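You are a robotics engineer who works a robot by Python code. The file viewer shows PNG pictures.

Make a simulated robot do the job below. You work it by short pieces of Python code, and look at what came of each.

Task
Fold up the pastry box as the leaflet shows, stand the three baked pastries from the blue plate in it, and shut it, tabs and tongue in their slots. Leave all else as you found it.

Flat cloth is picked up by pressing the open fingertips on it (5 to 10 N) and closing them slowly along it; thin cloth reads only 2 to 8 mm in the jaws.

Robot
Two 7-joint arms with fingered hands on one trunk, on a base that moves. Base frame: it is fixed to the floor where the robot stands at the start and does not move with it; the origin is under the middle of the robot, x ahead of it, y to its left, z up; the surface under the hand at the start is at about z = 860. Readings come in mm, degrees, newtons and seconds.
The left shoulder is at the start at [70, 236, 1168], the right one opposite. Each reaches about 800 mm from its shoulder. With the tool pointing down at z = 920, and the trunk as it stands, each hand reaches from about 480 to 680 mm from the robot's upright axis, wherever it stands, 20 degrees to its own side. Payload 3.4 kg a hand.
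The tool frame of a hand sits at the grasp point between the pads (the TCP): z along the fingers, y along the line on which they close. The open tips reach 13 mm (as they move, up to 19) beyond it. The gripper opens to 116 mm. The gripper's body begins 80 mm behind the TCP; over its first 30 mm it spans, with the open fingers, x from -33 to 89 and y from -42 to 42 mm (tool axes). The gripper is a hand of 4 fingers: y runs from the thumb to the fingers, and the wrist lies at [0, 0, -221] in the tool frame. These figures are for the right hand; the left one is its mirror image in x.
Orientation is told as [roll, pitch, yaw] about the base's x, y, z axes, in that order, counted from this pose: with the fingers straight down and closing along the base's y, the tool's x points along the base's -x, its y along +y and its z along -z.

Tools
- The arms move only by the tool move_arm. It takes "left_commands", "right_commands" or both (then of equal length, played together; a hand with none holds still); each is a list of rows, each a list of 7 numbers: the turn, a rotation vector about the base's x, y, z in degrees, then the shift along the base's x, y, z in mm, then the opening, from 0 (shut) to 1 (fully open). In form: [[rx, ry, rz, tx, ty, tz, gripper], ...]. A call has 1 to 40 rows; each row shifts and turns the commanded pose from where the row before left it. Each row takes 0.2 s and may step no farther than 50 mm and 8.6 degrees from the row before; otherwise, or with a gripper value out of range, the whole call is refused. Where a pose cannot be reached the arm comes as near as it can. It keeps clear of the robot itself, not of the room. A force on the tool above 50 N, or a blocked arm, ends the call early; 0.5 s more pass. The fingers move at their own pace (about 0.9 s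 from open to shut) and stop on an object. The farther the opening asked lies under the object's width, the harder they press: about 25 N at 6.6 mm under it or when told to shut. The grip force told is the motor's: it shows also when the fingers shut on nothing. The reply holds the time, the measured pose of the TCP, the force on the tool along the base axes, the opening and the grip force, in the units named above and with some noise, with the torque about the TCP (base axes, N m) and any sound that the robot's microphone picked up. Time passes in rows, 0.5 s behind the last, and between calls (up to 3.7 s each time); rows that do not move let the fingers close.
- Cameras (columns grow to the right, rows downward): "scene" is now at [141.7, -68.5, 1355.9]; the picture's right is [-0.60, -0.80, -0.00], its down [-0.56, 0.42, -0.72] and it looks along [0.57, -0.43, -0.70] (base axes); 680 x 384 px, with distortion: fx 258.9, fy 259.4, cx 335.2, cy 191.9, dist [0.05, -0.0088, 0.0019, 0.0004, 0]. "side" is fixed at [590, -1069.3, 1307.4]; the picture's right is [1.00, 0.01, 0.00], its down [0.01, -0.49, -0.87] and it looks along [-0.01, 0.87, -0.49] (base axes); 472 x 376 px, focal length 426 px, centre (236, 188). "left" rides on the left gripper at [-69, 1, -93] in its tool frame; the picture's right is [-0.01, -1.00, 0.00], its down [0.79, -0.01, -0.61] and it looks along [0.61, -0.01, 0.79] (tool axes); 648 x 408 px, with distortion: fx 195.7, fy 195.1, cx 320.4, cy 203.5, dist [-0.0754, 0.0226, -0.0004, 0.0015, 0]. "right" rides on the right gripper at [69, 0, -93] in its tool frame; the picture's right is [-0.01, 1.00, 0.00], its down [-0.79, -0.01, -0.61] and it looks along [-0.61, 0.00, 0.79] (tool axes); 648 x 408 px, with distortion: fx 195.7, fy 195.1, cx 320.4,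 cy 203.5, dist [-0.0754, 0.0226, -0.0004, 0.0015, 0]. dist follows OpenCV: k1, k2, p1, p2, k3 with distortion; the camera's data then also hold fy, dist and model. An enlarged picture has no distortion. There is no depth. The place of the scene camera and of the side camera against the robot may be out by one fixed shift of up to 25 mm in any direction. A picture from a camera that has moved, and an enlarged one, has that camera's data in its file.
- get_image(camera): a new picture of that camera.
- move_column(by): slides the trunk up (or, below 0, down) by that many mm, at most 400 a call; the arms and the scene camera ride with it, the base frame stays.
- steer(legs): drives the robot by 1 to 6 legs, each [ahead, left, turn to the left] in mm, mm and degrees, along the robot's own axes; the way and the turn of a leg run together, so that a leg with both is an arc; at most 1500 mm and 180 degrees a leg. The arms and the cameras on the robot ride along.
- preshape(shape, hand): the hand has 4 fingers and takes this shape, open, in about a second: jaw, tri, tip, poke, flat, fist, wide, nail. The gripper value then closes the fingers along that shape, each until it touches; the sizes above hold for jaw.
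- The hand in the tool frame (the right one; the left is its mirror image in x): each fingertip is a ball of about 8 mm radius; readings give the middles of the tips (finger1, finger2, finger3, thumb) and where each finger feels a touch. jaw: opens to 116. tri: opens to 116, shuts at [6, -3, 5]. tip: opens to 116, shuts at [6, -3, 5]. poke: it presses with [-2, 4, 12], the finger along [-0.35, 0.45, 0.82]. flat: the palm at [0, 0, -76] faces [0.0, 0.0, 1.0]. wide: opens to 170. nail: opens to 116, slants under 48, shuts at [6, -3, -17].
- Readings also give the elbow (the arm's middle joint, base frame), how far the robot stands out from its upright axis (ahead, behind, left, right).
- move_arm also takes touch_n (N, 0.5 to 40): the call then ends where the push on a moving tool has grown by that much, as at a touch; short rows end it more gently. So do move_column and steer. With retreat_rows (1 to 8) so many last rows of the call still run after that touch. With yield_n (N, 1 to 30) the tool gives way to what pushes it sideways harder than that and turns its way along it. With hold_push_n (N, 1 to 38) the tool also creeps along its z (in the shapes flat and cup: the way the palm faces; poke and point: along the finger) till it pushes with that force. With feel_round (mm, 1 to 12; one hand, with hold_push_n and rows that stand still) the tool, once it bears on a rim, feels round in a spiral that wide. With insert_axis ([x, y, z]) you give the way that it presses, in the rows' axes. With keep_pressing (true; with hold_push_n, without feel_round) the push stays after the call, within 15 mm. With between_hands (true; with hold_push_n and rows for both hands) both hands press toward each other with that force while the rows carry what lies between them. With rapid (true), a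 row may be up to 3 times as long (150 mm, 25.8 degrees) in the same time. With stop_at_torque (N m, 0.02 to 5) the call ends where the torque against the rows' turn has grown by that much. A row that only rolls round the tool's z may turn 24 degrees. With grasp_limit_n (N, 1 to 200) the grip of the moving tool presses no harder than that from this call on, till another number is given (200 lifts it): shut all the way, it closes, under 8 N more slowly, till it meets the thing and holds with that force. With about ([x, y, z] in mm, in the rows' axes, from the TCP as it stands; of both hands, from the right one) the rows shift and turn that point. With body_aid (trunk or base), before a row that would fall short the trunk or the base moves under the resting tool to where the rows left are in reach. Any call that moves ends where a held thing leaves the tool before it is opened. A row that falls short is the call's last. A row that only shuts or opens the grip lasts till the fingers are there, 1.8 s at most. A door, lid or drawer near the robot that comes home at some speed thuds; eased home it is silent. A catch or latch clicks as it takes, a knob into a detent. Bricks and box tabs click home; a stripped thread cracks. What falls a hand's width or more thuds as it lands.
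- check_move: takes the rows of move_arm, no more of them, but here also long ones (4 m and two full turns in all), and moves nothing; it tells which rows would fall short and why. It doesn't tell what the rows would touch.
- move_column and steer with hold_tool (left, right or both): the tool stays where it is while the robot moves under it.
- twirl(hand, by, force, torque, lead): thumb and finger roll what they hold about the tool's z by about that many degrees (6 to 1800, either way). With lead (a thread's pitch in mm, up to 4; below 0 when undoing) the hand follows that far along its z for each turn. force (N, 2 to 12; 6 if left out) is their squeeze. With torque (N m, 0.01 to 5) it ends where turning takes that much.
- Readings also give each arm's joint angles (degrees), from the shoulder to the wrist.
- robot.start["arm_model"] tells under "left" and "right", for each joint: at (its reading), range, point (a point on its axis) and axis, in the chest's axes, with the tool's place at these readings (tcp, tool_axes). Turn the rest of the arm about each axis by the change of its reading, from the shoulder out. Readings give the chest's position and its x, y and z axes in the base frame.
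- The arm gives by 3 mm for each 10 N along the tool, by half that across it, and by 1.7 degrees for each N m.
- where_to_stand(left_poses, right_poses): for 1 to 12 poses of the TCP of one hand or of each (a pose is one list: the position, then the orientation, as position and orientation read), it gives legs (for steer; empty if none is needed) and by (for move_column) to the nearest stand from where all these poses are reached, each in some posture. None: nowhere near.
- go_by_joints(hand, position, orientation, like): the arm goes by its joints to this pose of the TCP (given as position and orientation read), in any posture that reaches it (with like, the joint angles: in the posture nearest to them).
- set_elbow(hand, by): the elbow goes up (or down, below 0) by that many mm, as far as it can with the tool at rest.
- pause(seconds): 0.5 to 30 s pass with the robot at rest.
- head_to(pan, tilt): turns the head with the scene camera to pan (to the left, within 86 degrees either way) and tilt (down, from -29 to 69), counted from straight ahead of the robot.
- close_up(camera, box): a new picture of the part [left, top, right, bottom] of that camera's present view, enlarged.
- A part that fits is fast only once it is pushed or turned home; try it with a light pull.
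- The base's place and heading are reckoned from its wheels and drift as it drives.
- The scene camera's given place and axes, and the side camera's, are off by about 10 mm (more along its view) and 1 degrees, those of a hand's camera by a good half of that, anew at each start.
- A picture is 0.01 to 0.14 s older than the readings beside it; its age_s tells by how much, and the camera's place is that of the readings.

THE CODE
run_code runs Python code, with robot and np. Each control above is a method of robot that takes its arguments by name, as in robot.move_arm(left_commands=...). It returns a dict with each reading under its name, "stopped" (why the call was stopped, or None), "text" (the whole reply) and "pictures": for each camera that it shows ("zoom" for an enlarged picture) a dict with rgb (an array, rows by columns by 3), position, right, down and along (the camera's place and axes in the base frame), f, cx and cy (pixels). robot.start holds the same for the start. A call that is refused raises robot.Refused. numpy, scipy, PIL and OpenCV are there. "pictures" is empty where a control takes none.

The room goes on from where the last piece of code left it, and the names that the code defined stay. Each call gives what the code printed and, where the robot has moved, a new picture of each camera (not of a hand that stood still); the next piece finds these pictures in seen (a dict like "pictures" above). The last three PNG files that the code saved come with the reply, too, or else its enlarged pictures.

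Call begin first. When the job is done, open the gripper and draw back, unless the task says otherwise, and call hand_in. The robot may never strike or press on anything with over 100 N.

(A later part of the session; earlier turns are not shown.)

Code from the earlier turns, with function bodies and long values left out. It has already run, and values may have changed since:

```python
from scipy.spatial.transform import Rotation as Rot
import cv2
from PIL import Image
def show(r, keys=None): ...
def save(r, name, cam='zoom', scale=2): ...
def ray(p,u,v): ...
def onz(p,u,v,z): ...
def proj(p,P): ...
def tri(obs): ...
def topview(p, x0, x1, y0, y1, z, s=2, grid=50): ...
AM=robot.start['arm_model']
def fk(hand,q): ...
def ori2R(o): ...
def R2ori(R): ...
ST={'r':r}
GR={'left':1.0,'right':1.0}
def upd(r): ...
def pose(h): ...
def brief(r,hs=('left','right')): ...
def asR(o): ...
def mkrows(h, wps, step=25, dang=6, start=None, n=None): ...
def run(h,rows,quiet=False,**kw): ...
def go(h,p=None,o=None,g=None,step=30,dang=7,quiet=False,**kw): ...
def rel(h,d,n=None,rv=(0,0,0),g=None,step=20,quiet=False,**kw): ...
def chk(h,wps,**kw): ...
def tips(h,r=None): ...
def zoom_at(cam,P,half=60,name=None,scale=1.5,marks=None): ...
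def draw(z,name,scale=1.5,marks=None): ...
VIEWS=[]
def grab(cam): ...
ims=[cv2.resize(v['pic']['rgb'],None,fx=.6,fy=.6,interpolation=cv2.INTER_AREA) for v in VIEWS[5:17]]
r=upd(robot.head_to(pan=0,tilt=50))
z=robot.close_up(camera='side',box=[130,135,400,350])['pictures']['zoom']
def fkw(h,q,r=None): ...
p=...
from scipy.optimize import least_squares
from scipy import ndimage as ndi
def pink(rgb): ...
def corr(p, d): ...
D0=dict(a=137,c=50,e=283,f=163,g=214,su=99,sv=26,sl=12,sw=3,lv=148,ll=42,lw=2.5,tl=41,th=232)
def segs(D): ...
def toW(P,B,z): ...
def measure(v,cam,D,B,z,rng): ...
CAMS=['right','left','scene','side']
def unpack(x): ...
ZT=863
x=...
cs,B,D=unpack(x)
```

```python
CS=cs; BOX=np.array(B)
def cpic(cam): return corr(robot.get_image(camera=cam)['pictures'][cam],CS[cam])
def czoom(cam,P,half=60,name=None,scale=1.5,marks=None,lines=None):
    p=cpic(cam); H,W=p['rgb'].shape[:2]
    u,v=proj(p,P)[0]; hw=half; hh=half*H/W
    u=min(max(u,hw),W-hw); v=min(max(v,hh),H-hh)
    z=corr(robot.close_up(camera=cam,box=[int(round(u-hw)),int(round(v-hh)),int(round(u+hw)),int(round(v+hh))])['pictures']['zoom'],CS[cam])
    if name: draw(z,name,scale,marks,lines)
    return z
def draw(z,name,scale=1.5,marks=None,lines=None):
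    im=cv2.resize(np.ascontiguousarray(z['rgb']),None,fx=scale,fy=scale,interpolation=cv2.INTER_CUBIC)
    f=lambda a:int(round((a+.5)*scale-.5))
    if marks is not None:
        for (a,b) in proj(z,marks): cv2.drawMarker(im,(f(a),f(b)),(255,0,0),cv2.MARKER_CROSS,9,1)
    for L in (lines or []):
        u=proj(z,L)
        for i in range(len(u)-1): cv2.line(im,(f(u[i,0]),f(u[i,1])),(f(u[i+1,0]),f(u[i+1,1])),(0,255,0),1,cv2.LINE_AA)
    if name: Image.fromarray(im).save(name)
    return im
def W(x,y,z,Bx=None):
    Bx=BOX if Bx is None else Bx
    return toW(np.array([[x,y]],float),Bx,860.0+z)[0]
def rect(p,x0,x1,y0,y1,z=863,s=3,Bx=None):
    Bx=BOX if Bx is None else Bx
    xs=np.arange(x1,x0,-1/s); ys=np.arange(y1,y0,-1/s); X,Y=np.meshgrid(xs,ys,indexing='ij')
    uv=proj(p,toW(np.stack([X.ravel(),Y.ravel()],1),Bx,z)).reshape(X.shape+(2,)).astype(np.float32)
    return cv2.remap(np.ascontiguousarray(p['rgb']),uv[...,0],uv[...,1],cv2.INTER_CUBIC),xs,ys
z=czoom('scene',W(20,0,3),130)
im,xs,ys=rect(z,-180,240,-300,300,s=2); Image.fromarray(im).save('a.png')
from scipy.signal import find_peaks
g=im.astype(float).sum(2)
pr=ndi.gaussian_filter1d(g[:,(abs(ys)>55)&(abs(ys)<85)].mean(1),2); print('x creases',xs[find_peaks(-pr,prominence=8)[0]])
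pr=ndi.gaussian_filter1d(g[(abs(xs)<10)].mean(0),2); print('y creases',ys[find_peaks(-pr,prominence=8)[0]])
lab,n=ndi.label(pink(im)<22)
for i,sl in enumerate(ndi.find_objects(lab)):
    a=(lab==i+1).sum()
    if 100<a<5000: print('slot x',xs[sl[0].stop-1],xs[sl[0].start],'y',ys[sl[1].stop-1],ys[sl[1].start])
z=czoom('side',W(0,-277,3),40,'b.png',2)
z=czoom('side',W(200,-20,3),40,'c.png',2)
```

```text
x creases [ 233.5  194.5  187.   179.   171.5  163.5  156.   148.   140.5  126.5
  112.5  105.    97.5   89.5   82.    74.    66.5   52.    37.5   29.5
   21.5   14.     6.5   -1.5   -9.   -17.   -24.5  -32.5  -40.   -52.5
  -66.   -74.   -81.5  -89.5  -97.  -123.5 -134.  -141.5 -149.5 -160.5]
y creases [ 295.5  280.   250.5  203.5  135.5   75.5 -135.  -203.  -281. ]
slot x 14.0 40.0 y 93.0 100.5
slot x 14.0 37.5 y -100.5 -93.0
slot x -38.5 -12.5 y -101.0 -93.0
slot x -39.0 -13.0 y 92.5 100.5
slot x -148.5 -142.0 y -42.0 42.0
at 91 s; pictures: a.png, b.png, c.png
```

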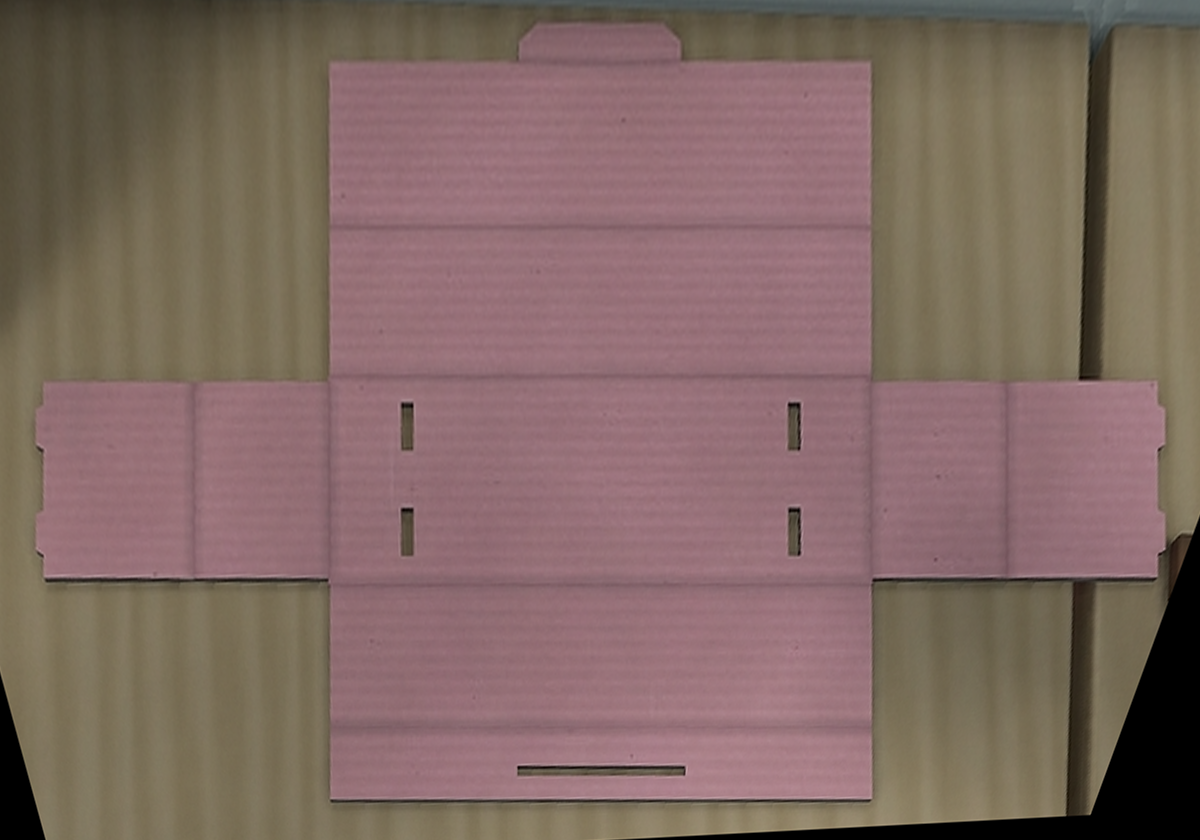

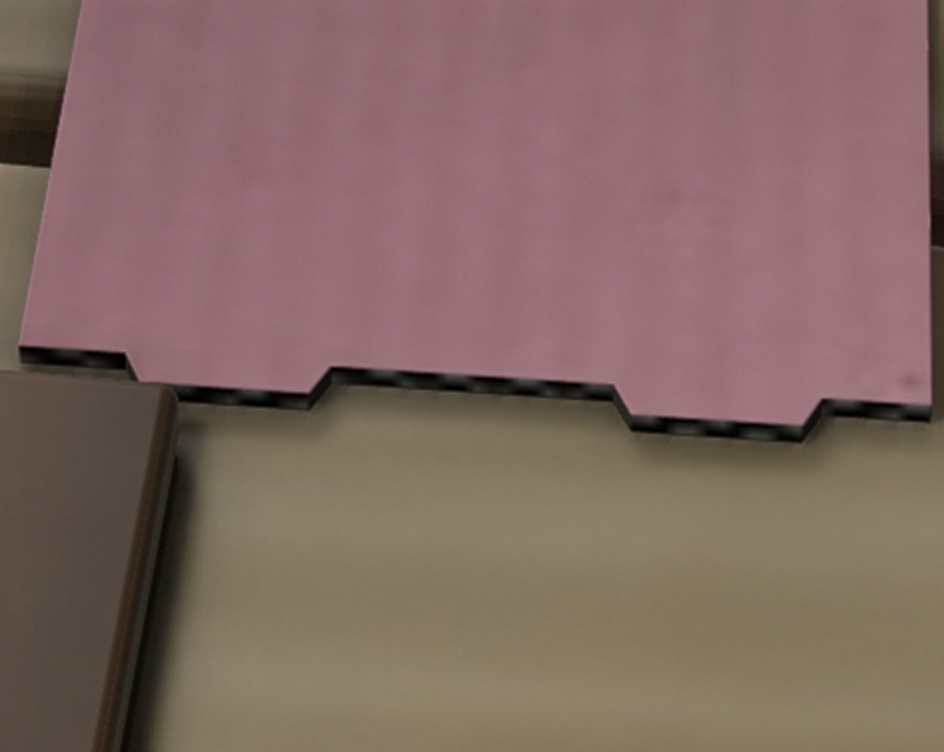

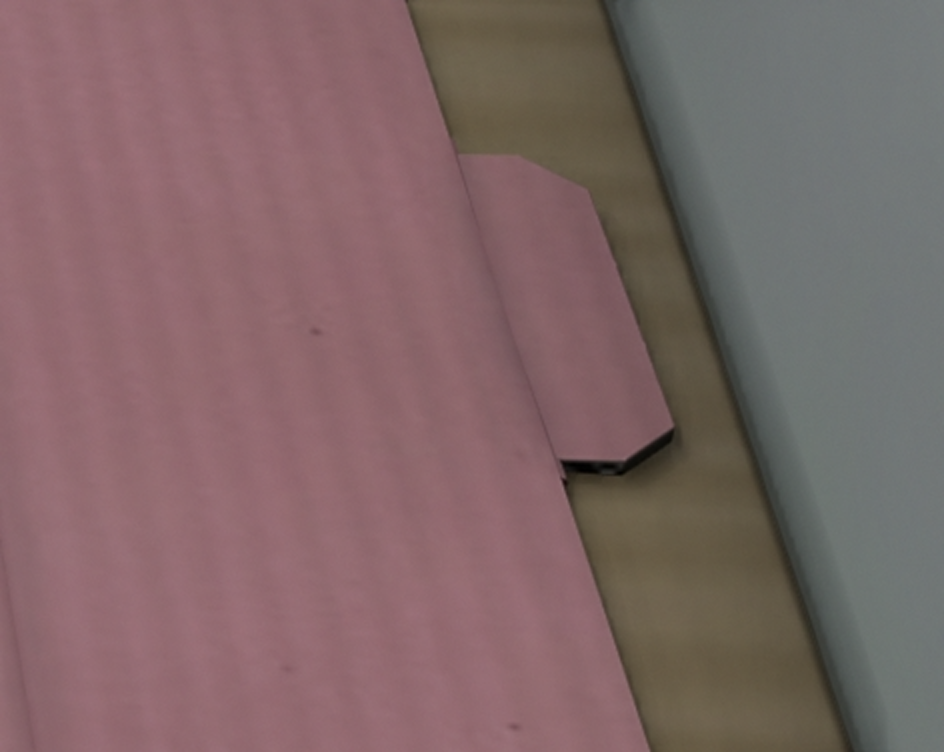

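```python
try:
    r=upd(robot.go_by_joints(hand='right',position=[400,-675,1068],orientation=[0,0,180],like=[92,86,-68,122,-77,110,-52])); brief(r,['right'])
except robot.Refused as e: print(e)
```

```text
R p [399.4, -675.8, 1067.4] o [-0.4, -0.1, 179.9] F [0.3, 0.0, -1.4] T [0.03, 0.02, -0.01] w 115.9 gf 0.1 q [-68, 95, 93, 120, -75, 110, -52]
at 96 s; pictures: scene, right, side
```

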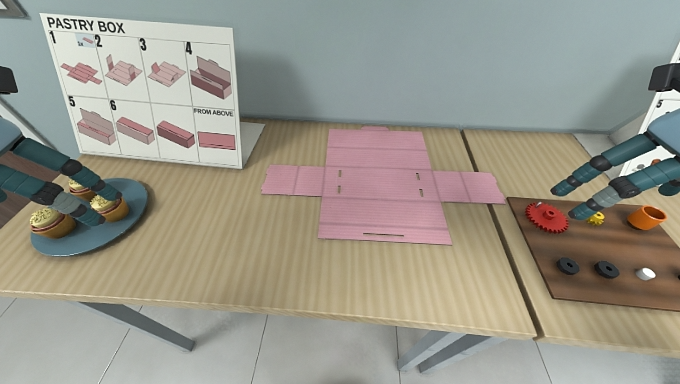

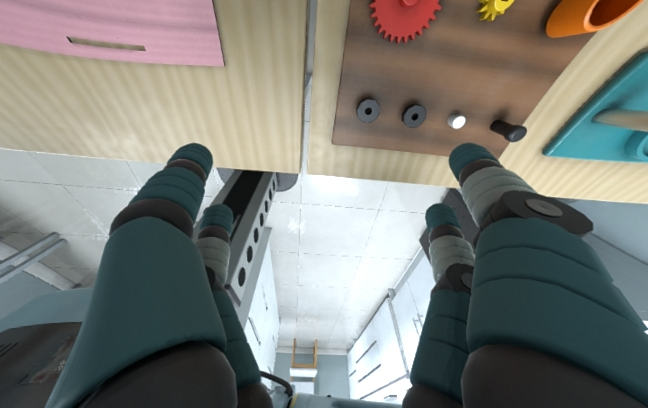

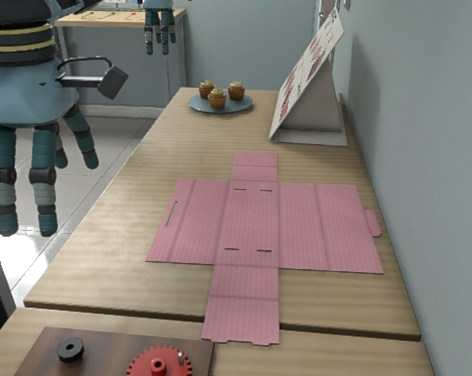

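```python
print(ST['r']['chest position'])
def ik(h,P,R,q0,w=0.02,r=None):
    rg=np.array(AM[h]['range']); R=asR(R); q0=np.clip(np.array(q0,float),rg[:,0]+1,rg[:,1]-1)
    def f(q):
        p,Rq,_=fkw(h,q,r); return np.r_[p-P,Rot.from_matrix(Rq@R.T).as_rotvec(degrees=True)*4,(q-q0)*w]
    s=least_squares(f,q0,bounds=(rg[:,0]+.5,rg[:,1]-.5)); return s.x,np.linalg.norm(s.fun[:6])
def gj(h,P,o,like=None):
    try:
        kw={} if like is None else dict(like=[float(a) for a in like])
        r=upd(robot.go_by_joints(hand=h,position=[float(a) for a in P],orientation=[float(a) for a in (o if np.ndim(o)==1 else R2ori(o))],**kw)); brief(r,[h]); return r
    except robot.Refused as e: print('REFUSED',e)
q,e=ik('right',np.array([300,-780,1080]),[0,0,180],[60,115,-50,115,-70,100,-70]); print(q.round(),e)
gj('right',[300,-780,1080],[0,0,180],q)
q,e=ik('right',np.array([480,-560,1060]),[0,0,180],[92,55,-75,110,-80,108,-35]); print(q.round(),e)
gj('right',[480,-560,1060],[0,0,180],q)
print(ST['r']['chest position'])
```

```text
[42.8, -324.9, 1155.5]
[ 67. 121. -46. 123. -67. 103. -80.] 0.002310357672807438
R p [300.0, -780.2, 1079.9] o [0.0, 0.1, 179.9] F [0.3, 0.2, 0.3] T [0.03, -0.01, 0.0] w 115.9 gf 0.1 q [65, 122, -45, 124, -66, 101, -80]
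[ 94.  56. -73. 107. -81. 108. -37.] 0.0005672195615412512
R p [479.3, -559.8, 1058.4] o [0.0, -0.1, 179.8] F [0.3, 0.6, -0.1] T [0.01, -0.01, -0.01] w 115.9 gf 0.1 q [95, 57, -75, 108, -81, 107, -37]
[42.4, -324.0, 1164.6]
at 102 s; pictures: scene, right, side
```

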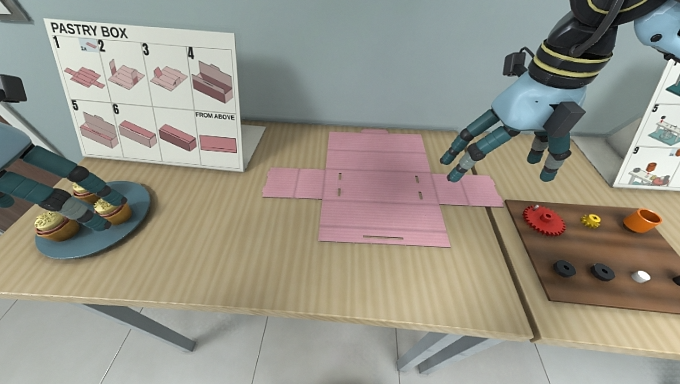

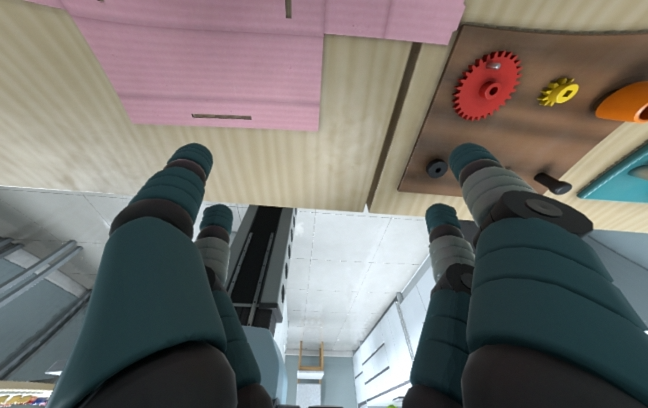

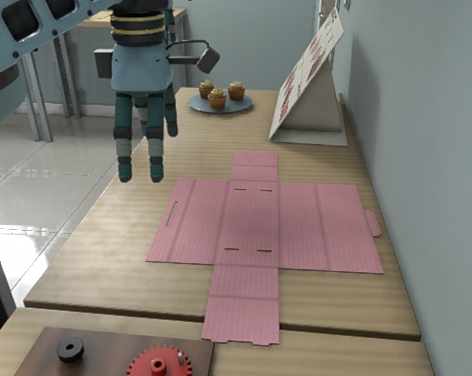

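```python
def brief(r,hs=('left','right')):
    if r.get('stopped'): print('STOP:',r['stopped'][:110])
    for h in hs:
        print(h[0].upper(),'p',r[h+'_position'],'o',r[h+'_orientation'],'F',r[h+'_ft_force'],'w',r[h+'_grip_width'],'gf',r[h+'_gripper_force'],'q',np.round(r[h+'_joint angles']).astype(int).tolist())
    for line in r['text'].split('\n'):
        k=line.split(':')[0]
        if k in('t','trunk travel left (down, up)','robot x, y, heading','stands out','chest position','chest axes','head pan, tilt') or k.startswith('stopped in') or 'joints allow a turn' in k or k.startswith('at '): continue
        if any(k==h+s for h in('left','right') for s in('_position','_orientation','_ft_force','_ft_torque','_grip_width','_gripper_force','_shape','_fingertips','_joint angles','_elbow')): continue
        print('  ',line[:300])
def run(h,rows,quiet=False,**kw):
    for i in range(0,len(rows),40):
        r=upd(robot.move_arm(**{h+'_commands':rows[i:i+40]},**kw)); GR[h]=rows[i:i+40][-1][6]
        if r.get('stopped') or 'short' in r['text']: break
    if (not quiet) or r.get('stopped') or 'short' in r['text'] or 'sound' in r['text']: brief(r,(h,))
    return r
r=go('right',W(0,0,80),[0,0,176.3],0.9,quiet=True)
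r=go('right',W(0,0,24),[0,0,176.3],quiet=True)
r=rel('right',[0,0,-14],n=10,touch_n=3)
r=run('right',[[0,0,0,0,0,0,.9]]*4,hold_push_n=7)
r=rel('right',[2,40,0],n=8,hold_push_n=7)
```

```text
STOP: stopped in row 9 (right hand): the force on the tool changed by as much as was asked; the commanded pose now l
R p [617.9, -427.4, 875.4] o [-0.1, 0.0, 176.1] F [0.0, 0.1, 1.5] w 104.5 gf 0.1 q [81, 18, -87, 62, -98, 86, -42]
   right_touch: [[18.7, 61.2, 12.2], -, -, -]
R p [617.2, -428.6, 875.0] o [-0.1, 0.1, 176.1] F [-0.4, -1.0, 6.4] w 103.7 gf 0.0 q [81, 18, -87, 62, -98, 86, -43]
   left_mean force: [-0.15, -0.18, -0.18]
   right_mean force: [-0.05, 0.23, 4.2]
   right_touch: [[19.2, 59.8, 10.3], [-19.1, 60.9, 11.2], [-18.2, -61.8, 11.1], [19.4, -60.3, 11.0]]
R p [619.6, -389.1, 875.2] o [0.0, 0.2, 176.1] F [-1.3, -3.4, 7.5] w 104.6 gf 0.1 q [81, 11, -87, 55, -98, 86, -41]
   right_touch: [[18.3, 60.7, 10.8], [-19.1, 60.1, 10.9], [-19.6, -59.4, 11.2], [19.2, -59.9, 11.3]]
at 112 s; pictures: scene, right, side
```

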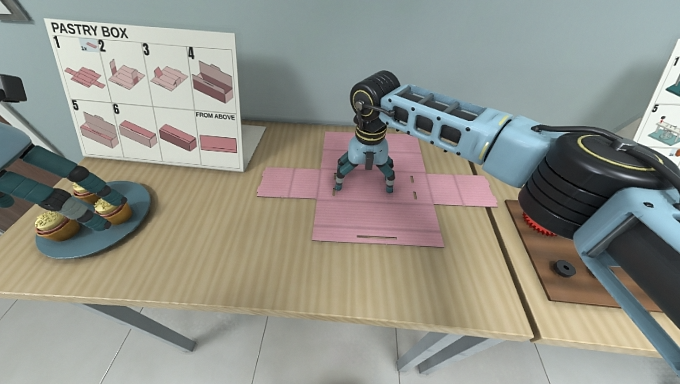

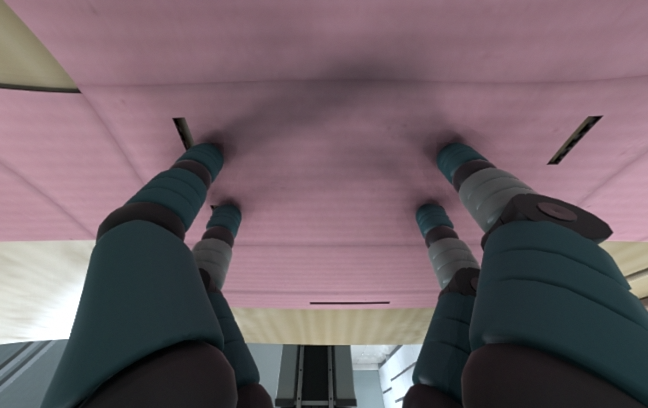

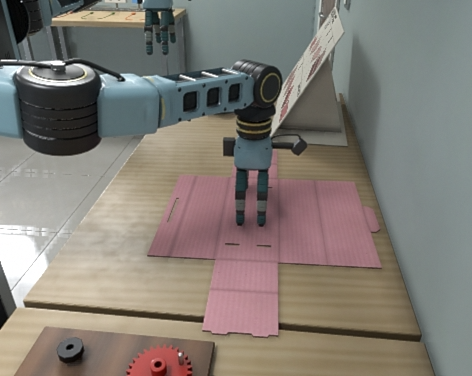

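```python
DD=dict(D)
def fitbox(B0,cams=('scene','side'),mask=None,rngs=(25,12,6,3),name=None):
    B=np.array(B0,float); Vs=[]
    for c in cams:
        z=czoom(c,W(20,0,3,B),150 if c=='scene' else 140) if c in('scene','side') else cpic(c)
        a=z['rgb'].astype(int)
        Vs.append(dict(cam='left',pic=z,pk=ndi.gaussian_filter(pink(z['rgb']),0.7),bad=ndi.binary_dilation((a[...,1]-a[...,0]>6)|(ndi.uniform_filter(a.max(2),7)<50),iterations=2)))
    S=segs(DD)
    for rng in rngs:
        M=[measure(v,v['pic'],DD,B,863,rng) for v in Vs]
        if mask is not None: M=[m[mask(S[m[:,0].astype(int)])] for m in M]
        def res(b):
            P=toW(S[:,:2],b,863); return np.concatenate([((proj(v['pic'],P[m[:,0].astype(int)])-m[:,1:3])*m[:,3:5]).sum(1) for v,m in zip(Vs,M) if len(m)])
        s=least_squares(res,B,loss='cauchy',f_scale=max(.5,rng/6)); B=s.x
    print('box',B.round(1),'n',len(s.fun),'med',np.median(abs(s.fun)).round(2))
    return B
BOX=fitbox([617,-408,-3.6])
r=run('right',[[0,0,0,0,0,0,.9]]*4,hold_push_n=14,quiet=True)
r=rel('right',[-30,30,0],n=8,hold_push_n=14)
BOX=fitbox(BOX+[-22,22,0])
```

```text
box [ 616.4 -415.1   -3.8] n 193 med 0.16
R p [589.3, -358.9, 872.0] o [-0.1, 0.3, 176.0] F [4.2, -4.5, 14.1] w 103.8 gf 0.0 q [80, 11, -88, 63, -99, 86, -33]
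   right_touch: [[18.2, 63.1, 11.3], [-18.8, 63.6, 11.0], [-19.4, -64.6, 11.1], [18.1, -60.0, 11.1]]
box [ 597.1 -395.5   -3.7] n 185 med 0.18
at 115 s; pictures: scene, right, side, 146_zoom.png, 150_zoom.png, 152_zoom.png
```

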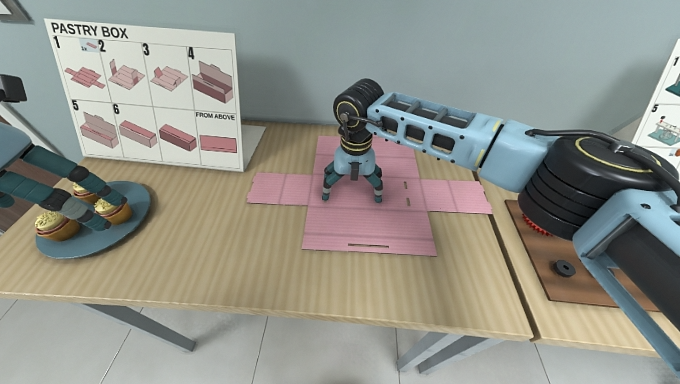

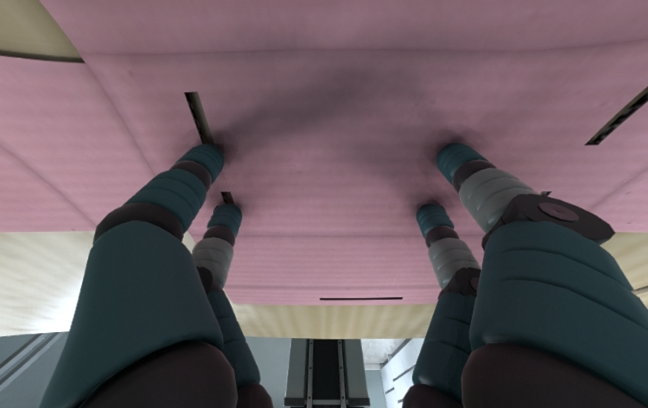

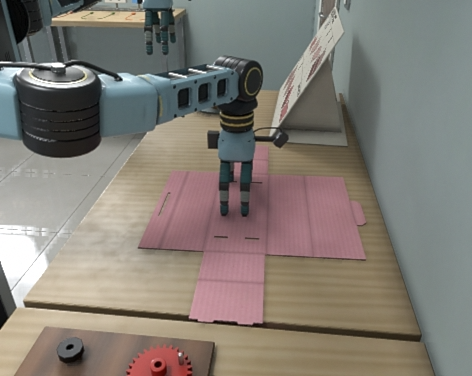

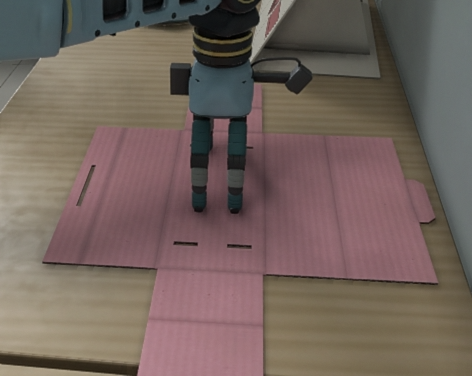

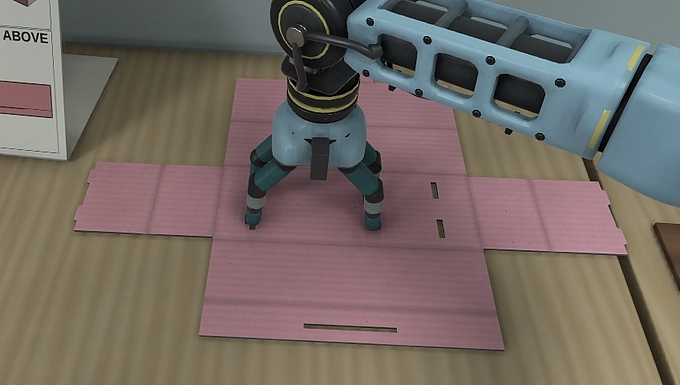

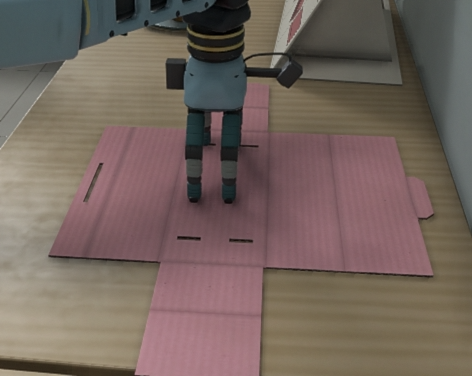

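```python
TG=np.array([510,-325,0.])
for k in range(4):
    d=TG-BOX
    if np.linalg.norm(d[:2])<6 and abs(d[2])<1: break
    mv=d[:2]/0.68; n=np.linalg.norm(mv); f=min(1,70/n); mv*=f; rot=d[2]/0.68*f
    r=rel('right',[0,0,14],quiet=True)
    st=np.r_[BOX[:2]-mv*0.16,882]
    r=go('right',st,[0,0,180+BOX[2]],quiet=True)
    r=rel('right',[0,0,-6],n=3,quiet=True)
    r=run('right',[[0,0,0,0,0,0,.9]]*6,hold_push_n=14,quiet=True)
    r=rel('right',[mv[0],mv[1],0],rv=[0,0,rot],n=max(4,int(np.linalg.norm(mv)/5)),hold_push_n=14,quiet=True)
    BOX=fitbox(BOX+np.r_[mv,rot]*0.68)
r=rel('right',[0,0,30])
z=czoom('scene',W(20,0,3),170,'a.png',1.2,[W(0,278,3),W(0,-278,3),W(-159.5,135,3),W(209,-135,3)])
```

```text
box [ 561.9 -368.    -2.7] n 190 med 0.2
box [ 529.5 -340.6   -1.5] n 188 med 0.23
box [ 515.8 -328.7   -0.9] n 189 med 0.23
box [ 513.3 -327.3   -0.8] n 188 med 0.25
R p [509.2, -323.1, 897.0] o [-0.1, -0.1, -179.4] F [0.5, -0.1, 0.4] w 105.1 gf 0.1 q [82, 15, -87, 86, -98, 90, -20]
at 143 s; pictures: scene, right, side, a.png
```

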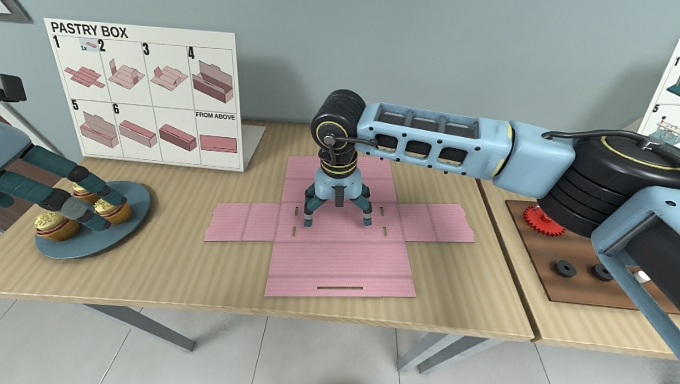

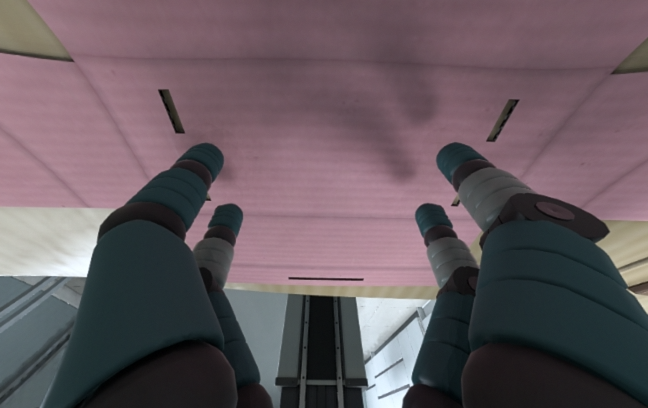

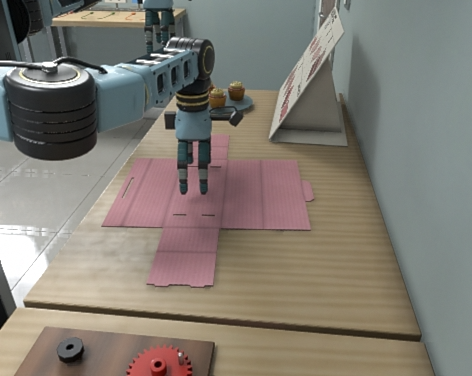

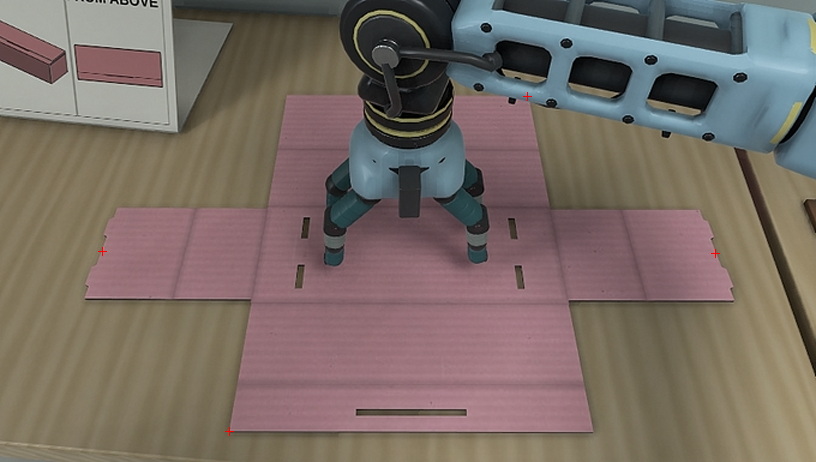

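```python
r=go('right',[520,-450,1000],[0,0,180],1.0,quiet=True)
Rv=Rot.from_euler('x',-33,degrees=True).as_matrix()@ori2R([0,0,90])
r=go('right',[560,-680,1050],Rv)
r=upd(robot.preshape(shape='nail',hand='right'))
ims=[]
for g in (1.0,0.4,0.3,0.15):
    r=run('right',[[0,0,0,0,0,0,g]]*4,quiet=True); T=tips('right')
    print(g,r['right_grip_width'],r['right_fingertips'])
    z=czoom('side',T[3],40); ims.append(draw(z,None,1.4,T))
Image.fromarray(np.vstack([np.hstack(ims[:2]),np.hstack(ims[2:])])).save('a.png')
```

```text
R p [560.8, -681.7, 1050.5] o [0.1, 32.7, 90.3] F [-0.5, -0.6, 0.2] w 115.4 gf 0.1 q [116, 45, -113, 88, -97, 107, 36]
1.0 115.4 [[18.5, 65.5, 5.1], [-18.3, 65.0, 4.9], [-18.9, -66.1, 3.7], [19.6, -66.0, 4.9]]
0.4 45.7 [[19.4, 28.1, -14.3], [-18.7, 29.0, -13.9], [-19.1, -28.2, -13.7], [18.9, -27.7, -13.8]]
0.3 34.5 [[18.9, 24.4, -17.5], [-18.6, 24.7, -16.6], [-18.8, -25.0, -17.0], [19.4, -25.0, -16.8]]
0.15 16.1 [[19.5, 16.6, -16.6], [-19.7, 15.7, -17.2], [-19.2, -15.7, -17.0], [18.9, -16.6, -17.3]]
at 155 s; pictures: scene, right, side, a.png
```

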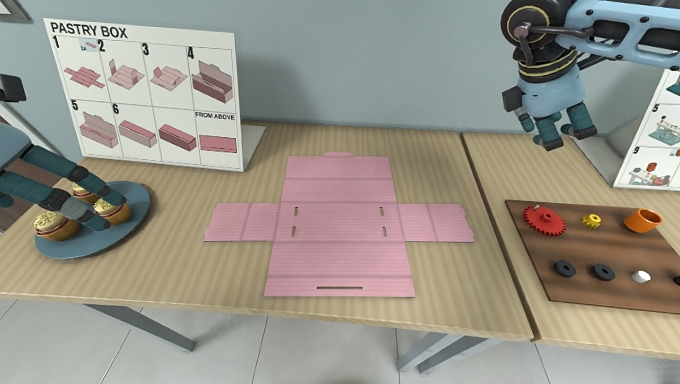

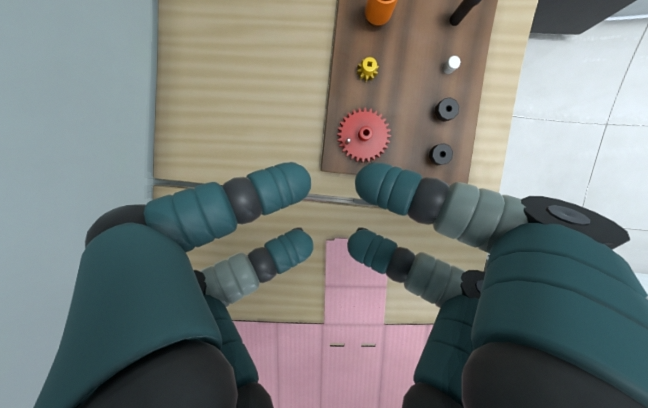

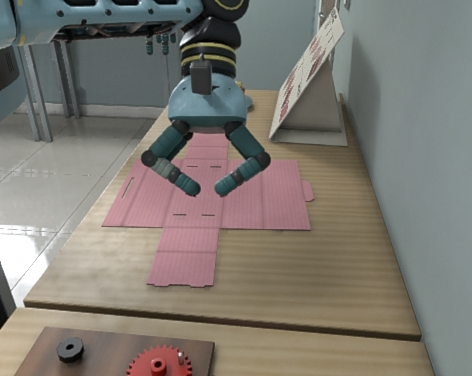

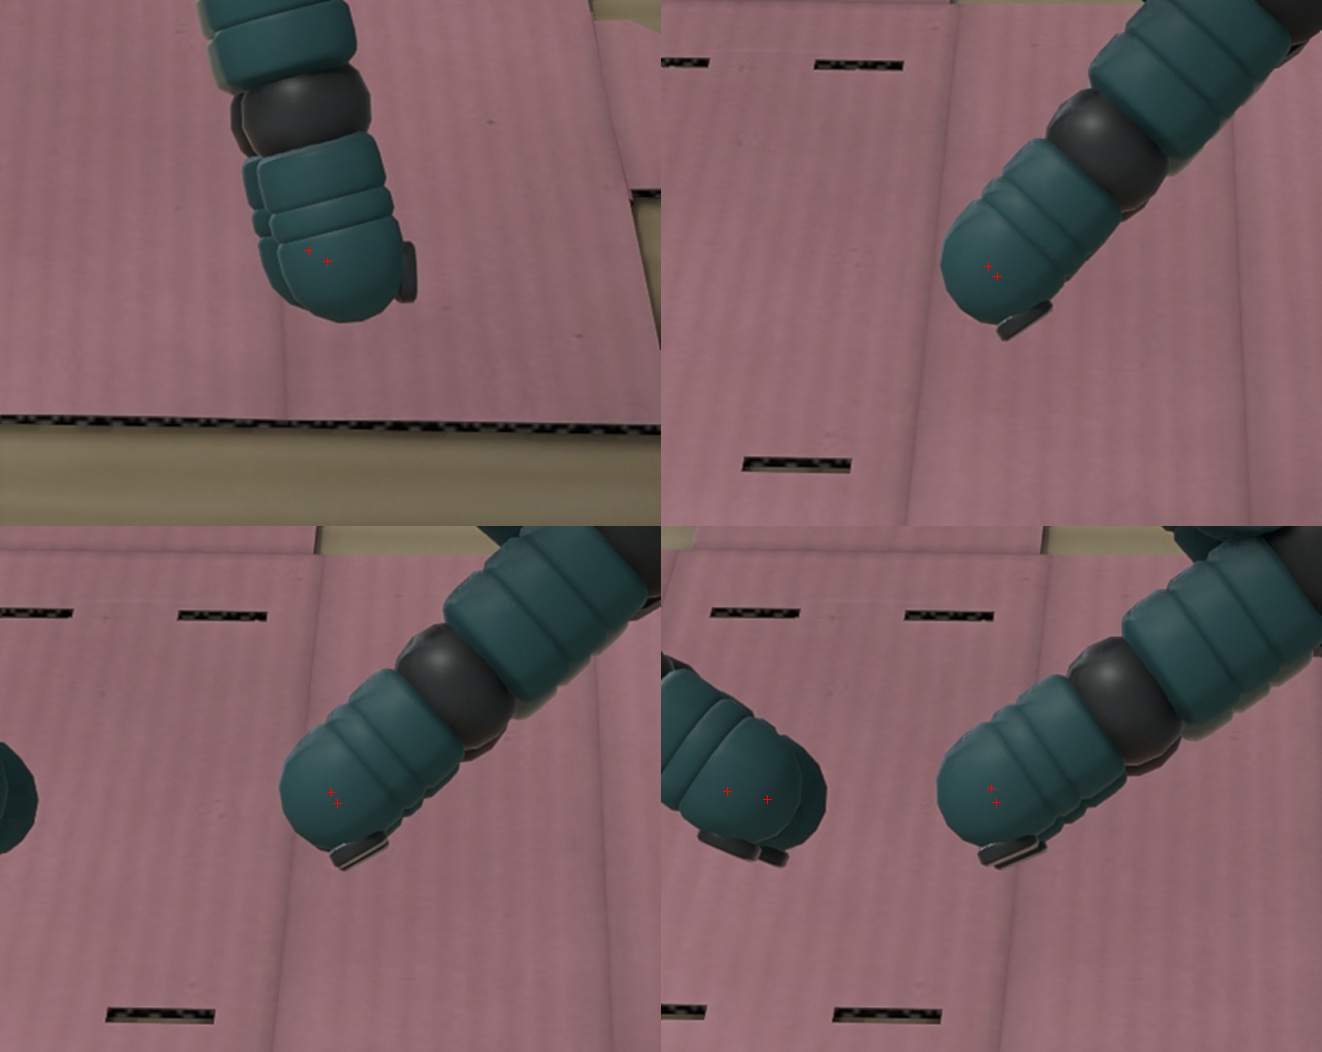

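```python
def RX(a): return Rot.from_euler('x',a,degrees=True).as_matrix()
def RY(a): return Rot.from_euler('y',a,degrees=True).as_matrix()
def RZ(a): return Rot.from_euler('z',a,degrees=True).as_matrix()
def RB(Bx=None): return RZ((BOX if Bx is None else Bx)[2])
def toB(P,Bx=None):
    Bx=BOX if Bx is None else Bx
    return (np.atleast_2d(P)-[Bx[0],Bx[1],860])@RZ(Bx[2])
r=go('left',W(0,90,130),[0,0,BOX[2]],0.4,quiet=True)
r=go('left',W(0,75,23),quiet=True)
r=rel('left',[0,0,-12],n=8,touch_n=3,quiet=True)
r=run('left',[[0,0,0,0,0,0,.4]]*5,hold_push_n=12,keep_pressing=True)
# right hand: nail, leaning outward by 12 deg
Rn=RB()@RX(12)@ori2R([0,0,180])
print(Rn.round(2))
tipo=np.array([0,16,-17.])
r=go('right',W(0,-296,70)-Rn@tipo,Rn,0.15,quiet=True)
r=go('right',W(0,-296,20)-Rn@tipo,Rn,0.15,quiet=True)
r=rel('right',[0,0,-14],n=14,touch_n=2)
print(toB(tips('right')).round(1))
z=czoom('scene',W(0,-282,3),45,'a.png',1.4,tips('right'))
```

```text
STOP: stopped in row 8 (left hand): the force on the tool changed by as much as was asked; the commanded pose now li
L p [515.4, -252.2, 876.4] o [0.1, -0.4, -0.7] F [0.2, -0.3, 1.5] w 45.9 gf 0.1 q [76, 28, -84, 94, -103, 90, -26]
   left_touch: [-, -, [21.2, -33.9, 13.9], [-16.0, -34.1, 13.3]]
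L p [515.3, -252.6, 876.1] o [0.1, -0.4, -0.7] F [0.1, 0.0, 11.7] w 46.8 gf 0.1 q [75, 27, -84, 93, -103, 90, -26]
   left_mean force: [0.25, 0.45, 8.34]
   left_still pressing with: 12
   left_touch: [[-15.0, 34.4, 14.7], [21.2, 34.0, 13.5], [21.2, -33.1, 12.9], [-16.8, -34.2, 14.1]]
   right_mean force: [-0.25, -0.05, 0.02]
[[ 1.   -0.01  0.  ]
 [-0.01 -0.98  0.21]
 [-0.   -0.21 -0.98]]
R p [510.3, -604.1, 854.3] o [-12.0, -0.1, 179.5] F [0.6, 0.1, 1.3] w 16.1 gf 0.0 q [94, 64, -112, 99, -81, 65, -58]
   left_still pressing with: 12
   left_touch: [-, [18.2, 34.9, 12.6], [18.2, -35.1, 14.0], -]
   right_touch: [[19.6, 13.8, -8.0], [-18.1, 14.5, -7.7], -, -]
[[  20.6 -296.4    7.1]
 [ -18.6 -295.8    7.9]
 [ -18.3 -263.7   15. ]
 [  19.8 -264.    14.6]]
at 172 s; pictures: scene, right, left, side, a.png
```

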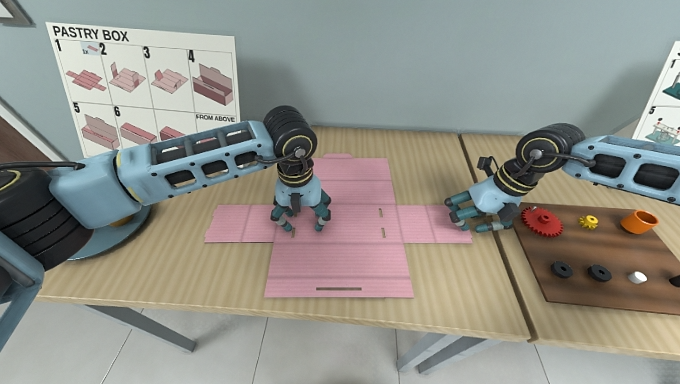

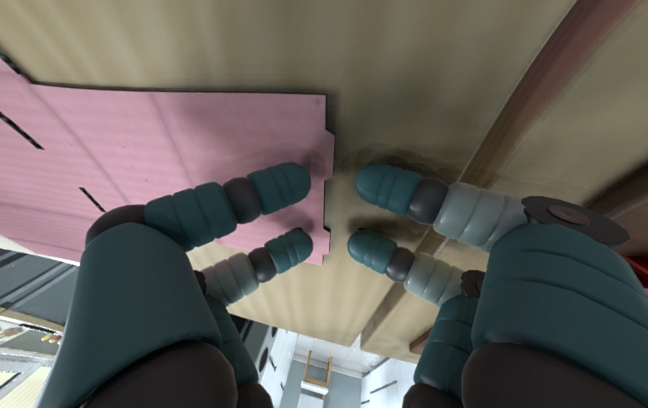

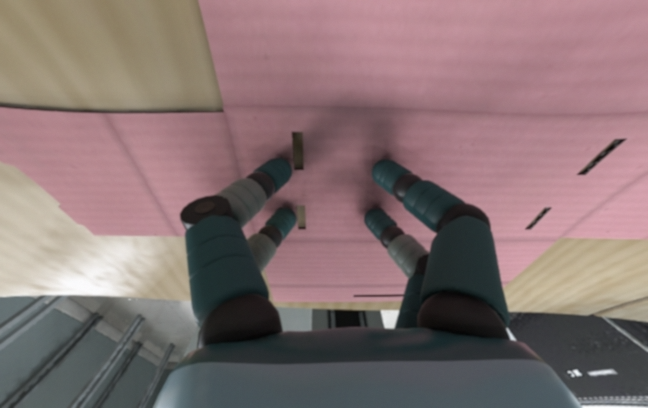

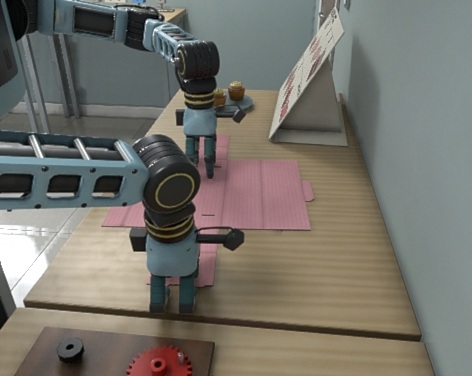

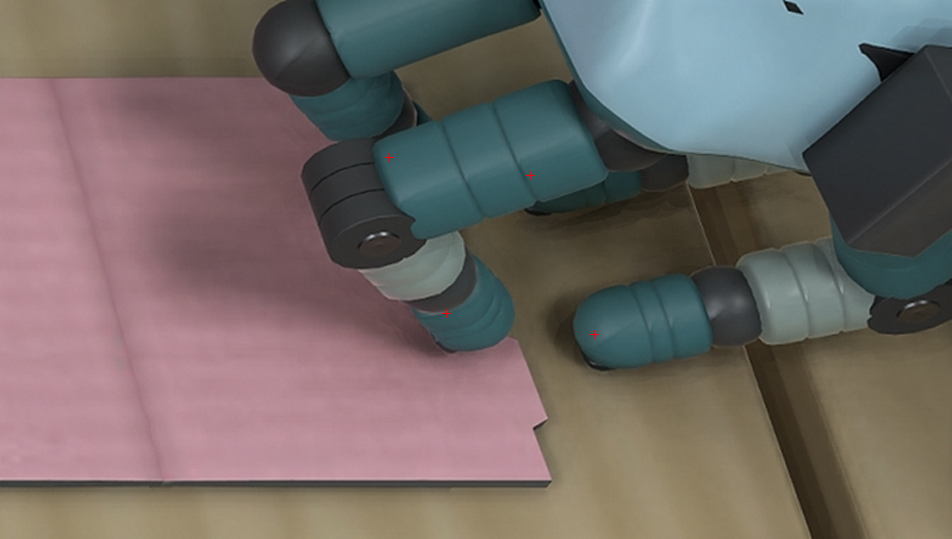

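```python
def step(h,d,rv=(0,0,0),g=None,hold=3,**kw):
    g=GR[h] if g is None else g
    rows=[[float(a) for a in list(rv)+list(d)+[g]]]+[[0,0,0,0,0,0,g]]*hold
    r=upd(robot.move_arm(**{h+'_commands':rows},**kw)); GR[h]=g
    if r.get('stopped'): print('STOP',r['stopped'][:80])
    if 'sound' in r['text'] or 'short' in r['text']: print([l for l in r['text'].split('\n') if 'sound' in l or 'short' in l])
    return r
def mf(r,h): return np.array(r.get(h+'_mean force',r[h+'_ft_force']))
r=step('right',[0,0,-0.6]); print(mf(r,'right'))
for i in range(8):
    r=step('right',[0,5 if i==0 else 1.5,0]); T=toB(tips('right')); F=mf(r,'right')
    print(T[:2].mean(0).round(1),F,r['right_grip_width'],r.get('right_touch'))
    if F[1]<-4: break
z=czoom('scene',W(0,-282,3),45,'a.png',1.4)
```

```text
[0.06 0.1  0.85]
[   2.  -292.3    8. ] [-0.32 -0.86  2.83] 16.3 [[18.5, 14.0, -7.8], [-17.2, 13.7, -7.5], None, None]
[   1.9 -290.7    8.2] [-0.11 -1.71  4.47] 16.3 [[19.4, 14.5, -8.1], [-18.1, 14.5, -8.3], None, None]
STOP stopped in row 3 (left hand): the held thing left the tool; the commanded pose i
[   1.6 -288.8    8.9] [ 0.82 -1.4   4.7 ] 16.3 [[19.6, 15.1, -8.3], None, None, None]
[   1.4 -288.8    7.8] [0.05 0.09 0.08] 16.0 None
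[   2.2 -286.4    9.5] [-0.01 -0.14  0.81] 16.4 [[19.4, 13.9, -7.9], [-17.3, 14.4, -8.0], None, None]
[   2.6 -285.4    8.6] [-0.03 -0.28  0.41] 16.3 [[19.0, 15.0, -7.8], None, None, None]
[   3.1 -283.5    9.1] [-0.18 -0.74  0.45] 16.3 [[18.6, 12.7, -10.7], None, None, None]
[   2.4 -282.9    8.7] [ 0.55 -2.24  2.26] 16.3 [[19.7, 14.4, -10.9], None, None, None]
at 184 s; pictures: scene, right, side, a.png
```

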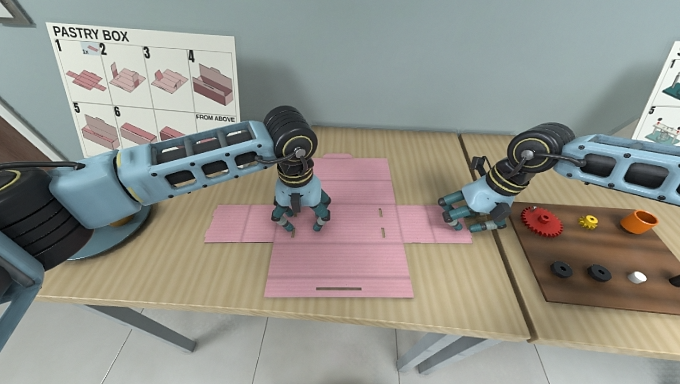

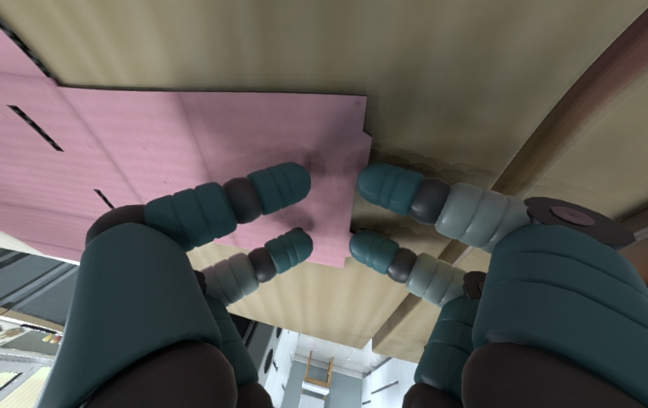

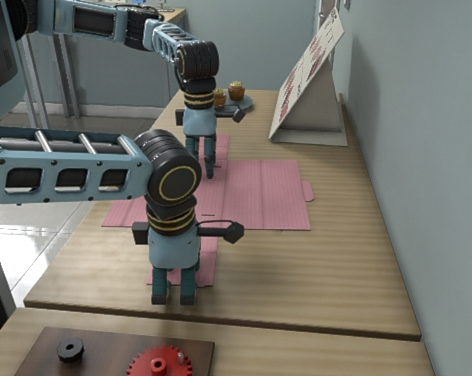

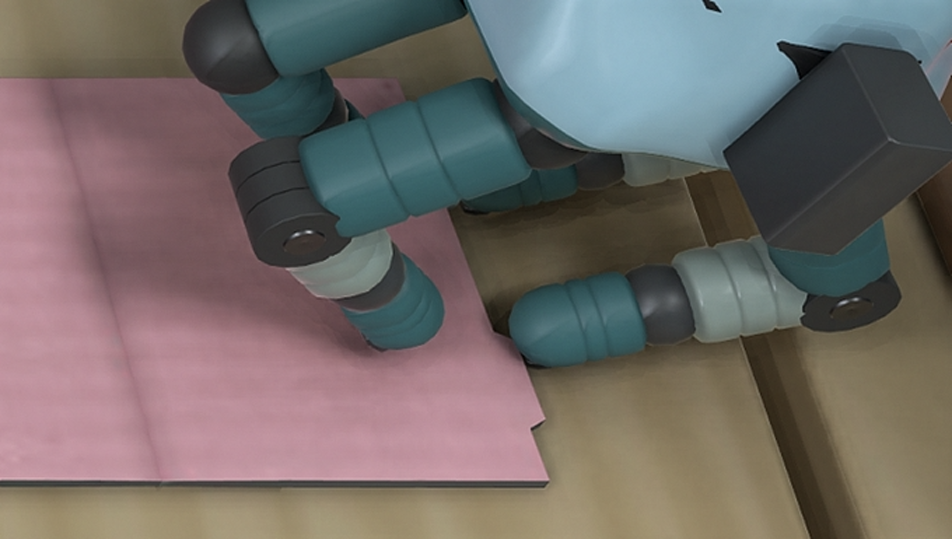

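```python
r=upd(robot.pause(seconds=0.6)); brief(r)
for i in range(5):
    r=step('right',[0,1.0,0]); T=toB(tips('right')); F=mf(r,'right')
    print(T[:2].mean(0).round(1),F,mf(r,'left'),r.get('right_touch'))
    if F[1]<-5: break
z=czoom('scene',W(-10,-282,3),30,'a.png',1.4)
```

```text
L p [514.5, -252.3, 875.8] o [0.0, -0.3, -0.8] F [-0.6, -0.2, 13.5] w 44.2 gf 0.1 q [75, 27, -84, 93, -104, 89, -26]
R p [511.4, -590.1, 855.2] o [-12.0, 0.0, 179.4] F [1.3, -1.8, 2.5] w 16.3 gf 0.1 q [94, 62, -111, 100, -81, 65, -56]
   left_mean force: [0.1, 0.27, 12.42]
   left_still pressing with: 12
   left_touch: [[-16.6, 35.1, 13.9], [19.3, 31.2, 14.1], [20.3, -32.3, 13.4], [-17.9, -34.1, 14.2]]
   right_mean force: [1.42, -2.25, 2.32]
   right_touch: [[18.7, 14.0, -12.0], -, -, -]
[   0.8 -282.5    9.6] [-0.03 -4.96  3.4 ] [ 0.27 -0.23 11.96] [[18.9, 13.9, -9.6], [-19.7, 13.6, -10.2], None, None]
[   1.4 -283.3    9.9] [-0.02 -6.56  3.27] [ 0.35  0.15 12.  ] [[19.1, 14.3, -9.4], [-18.5, 14.2, -10.1], None, None]
at 188 s; pictures: scene, left, side, a.png
```

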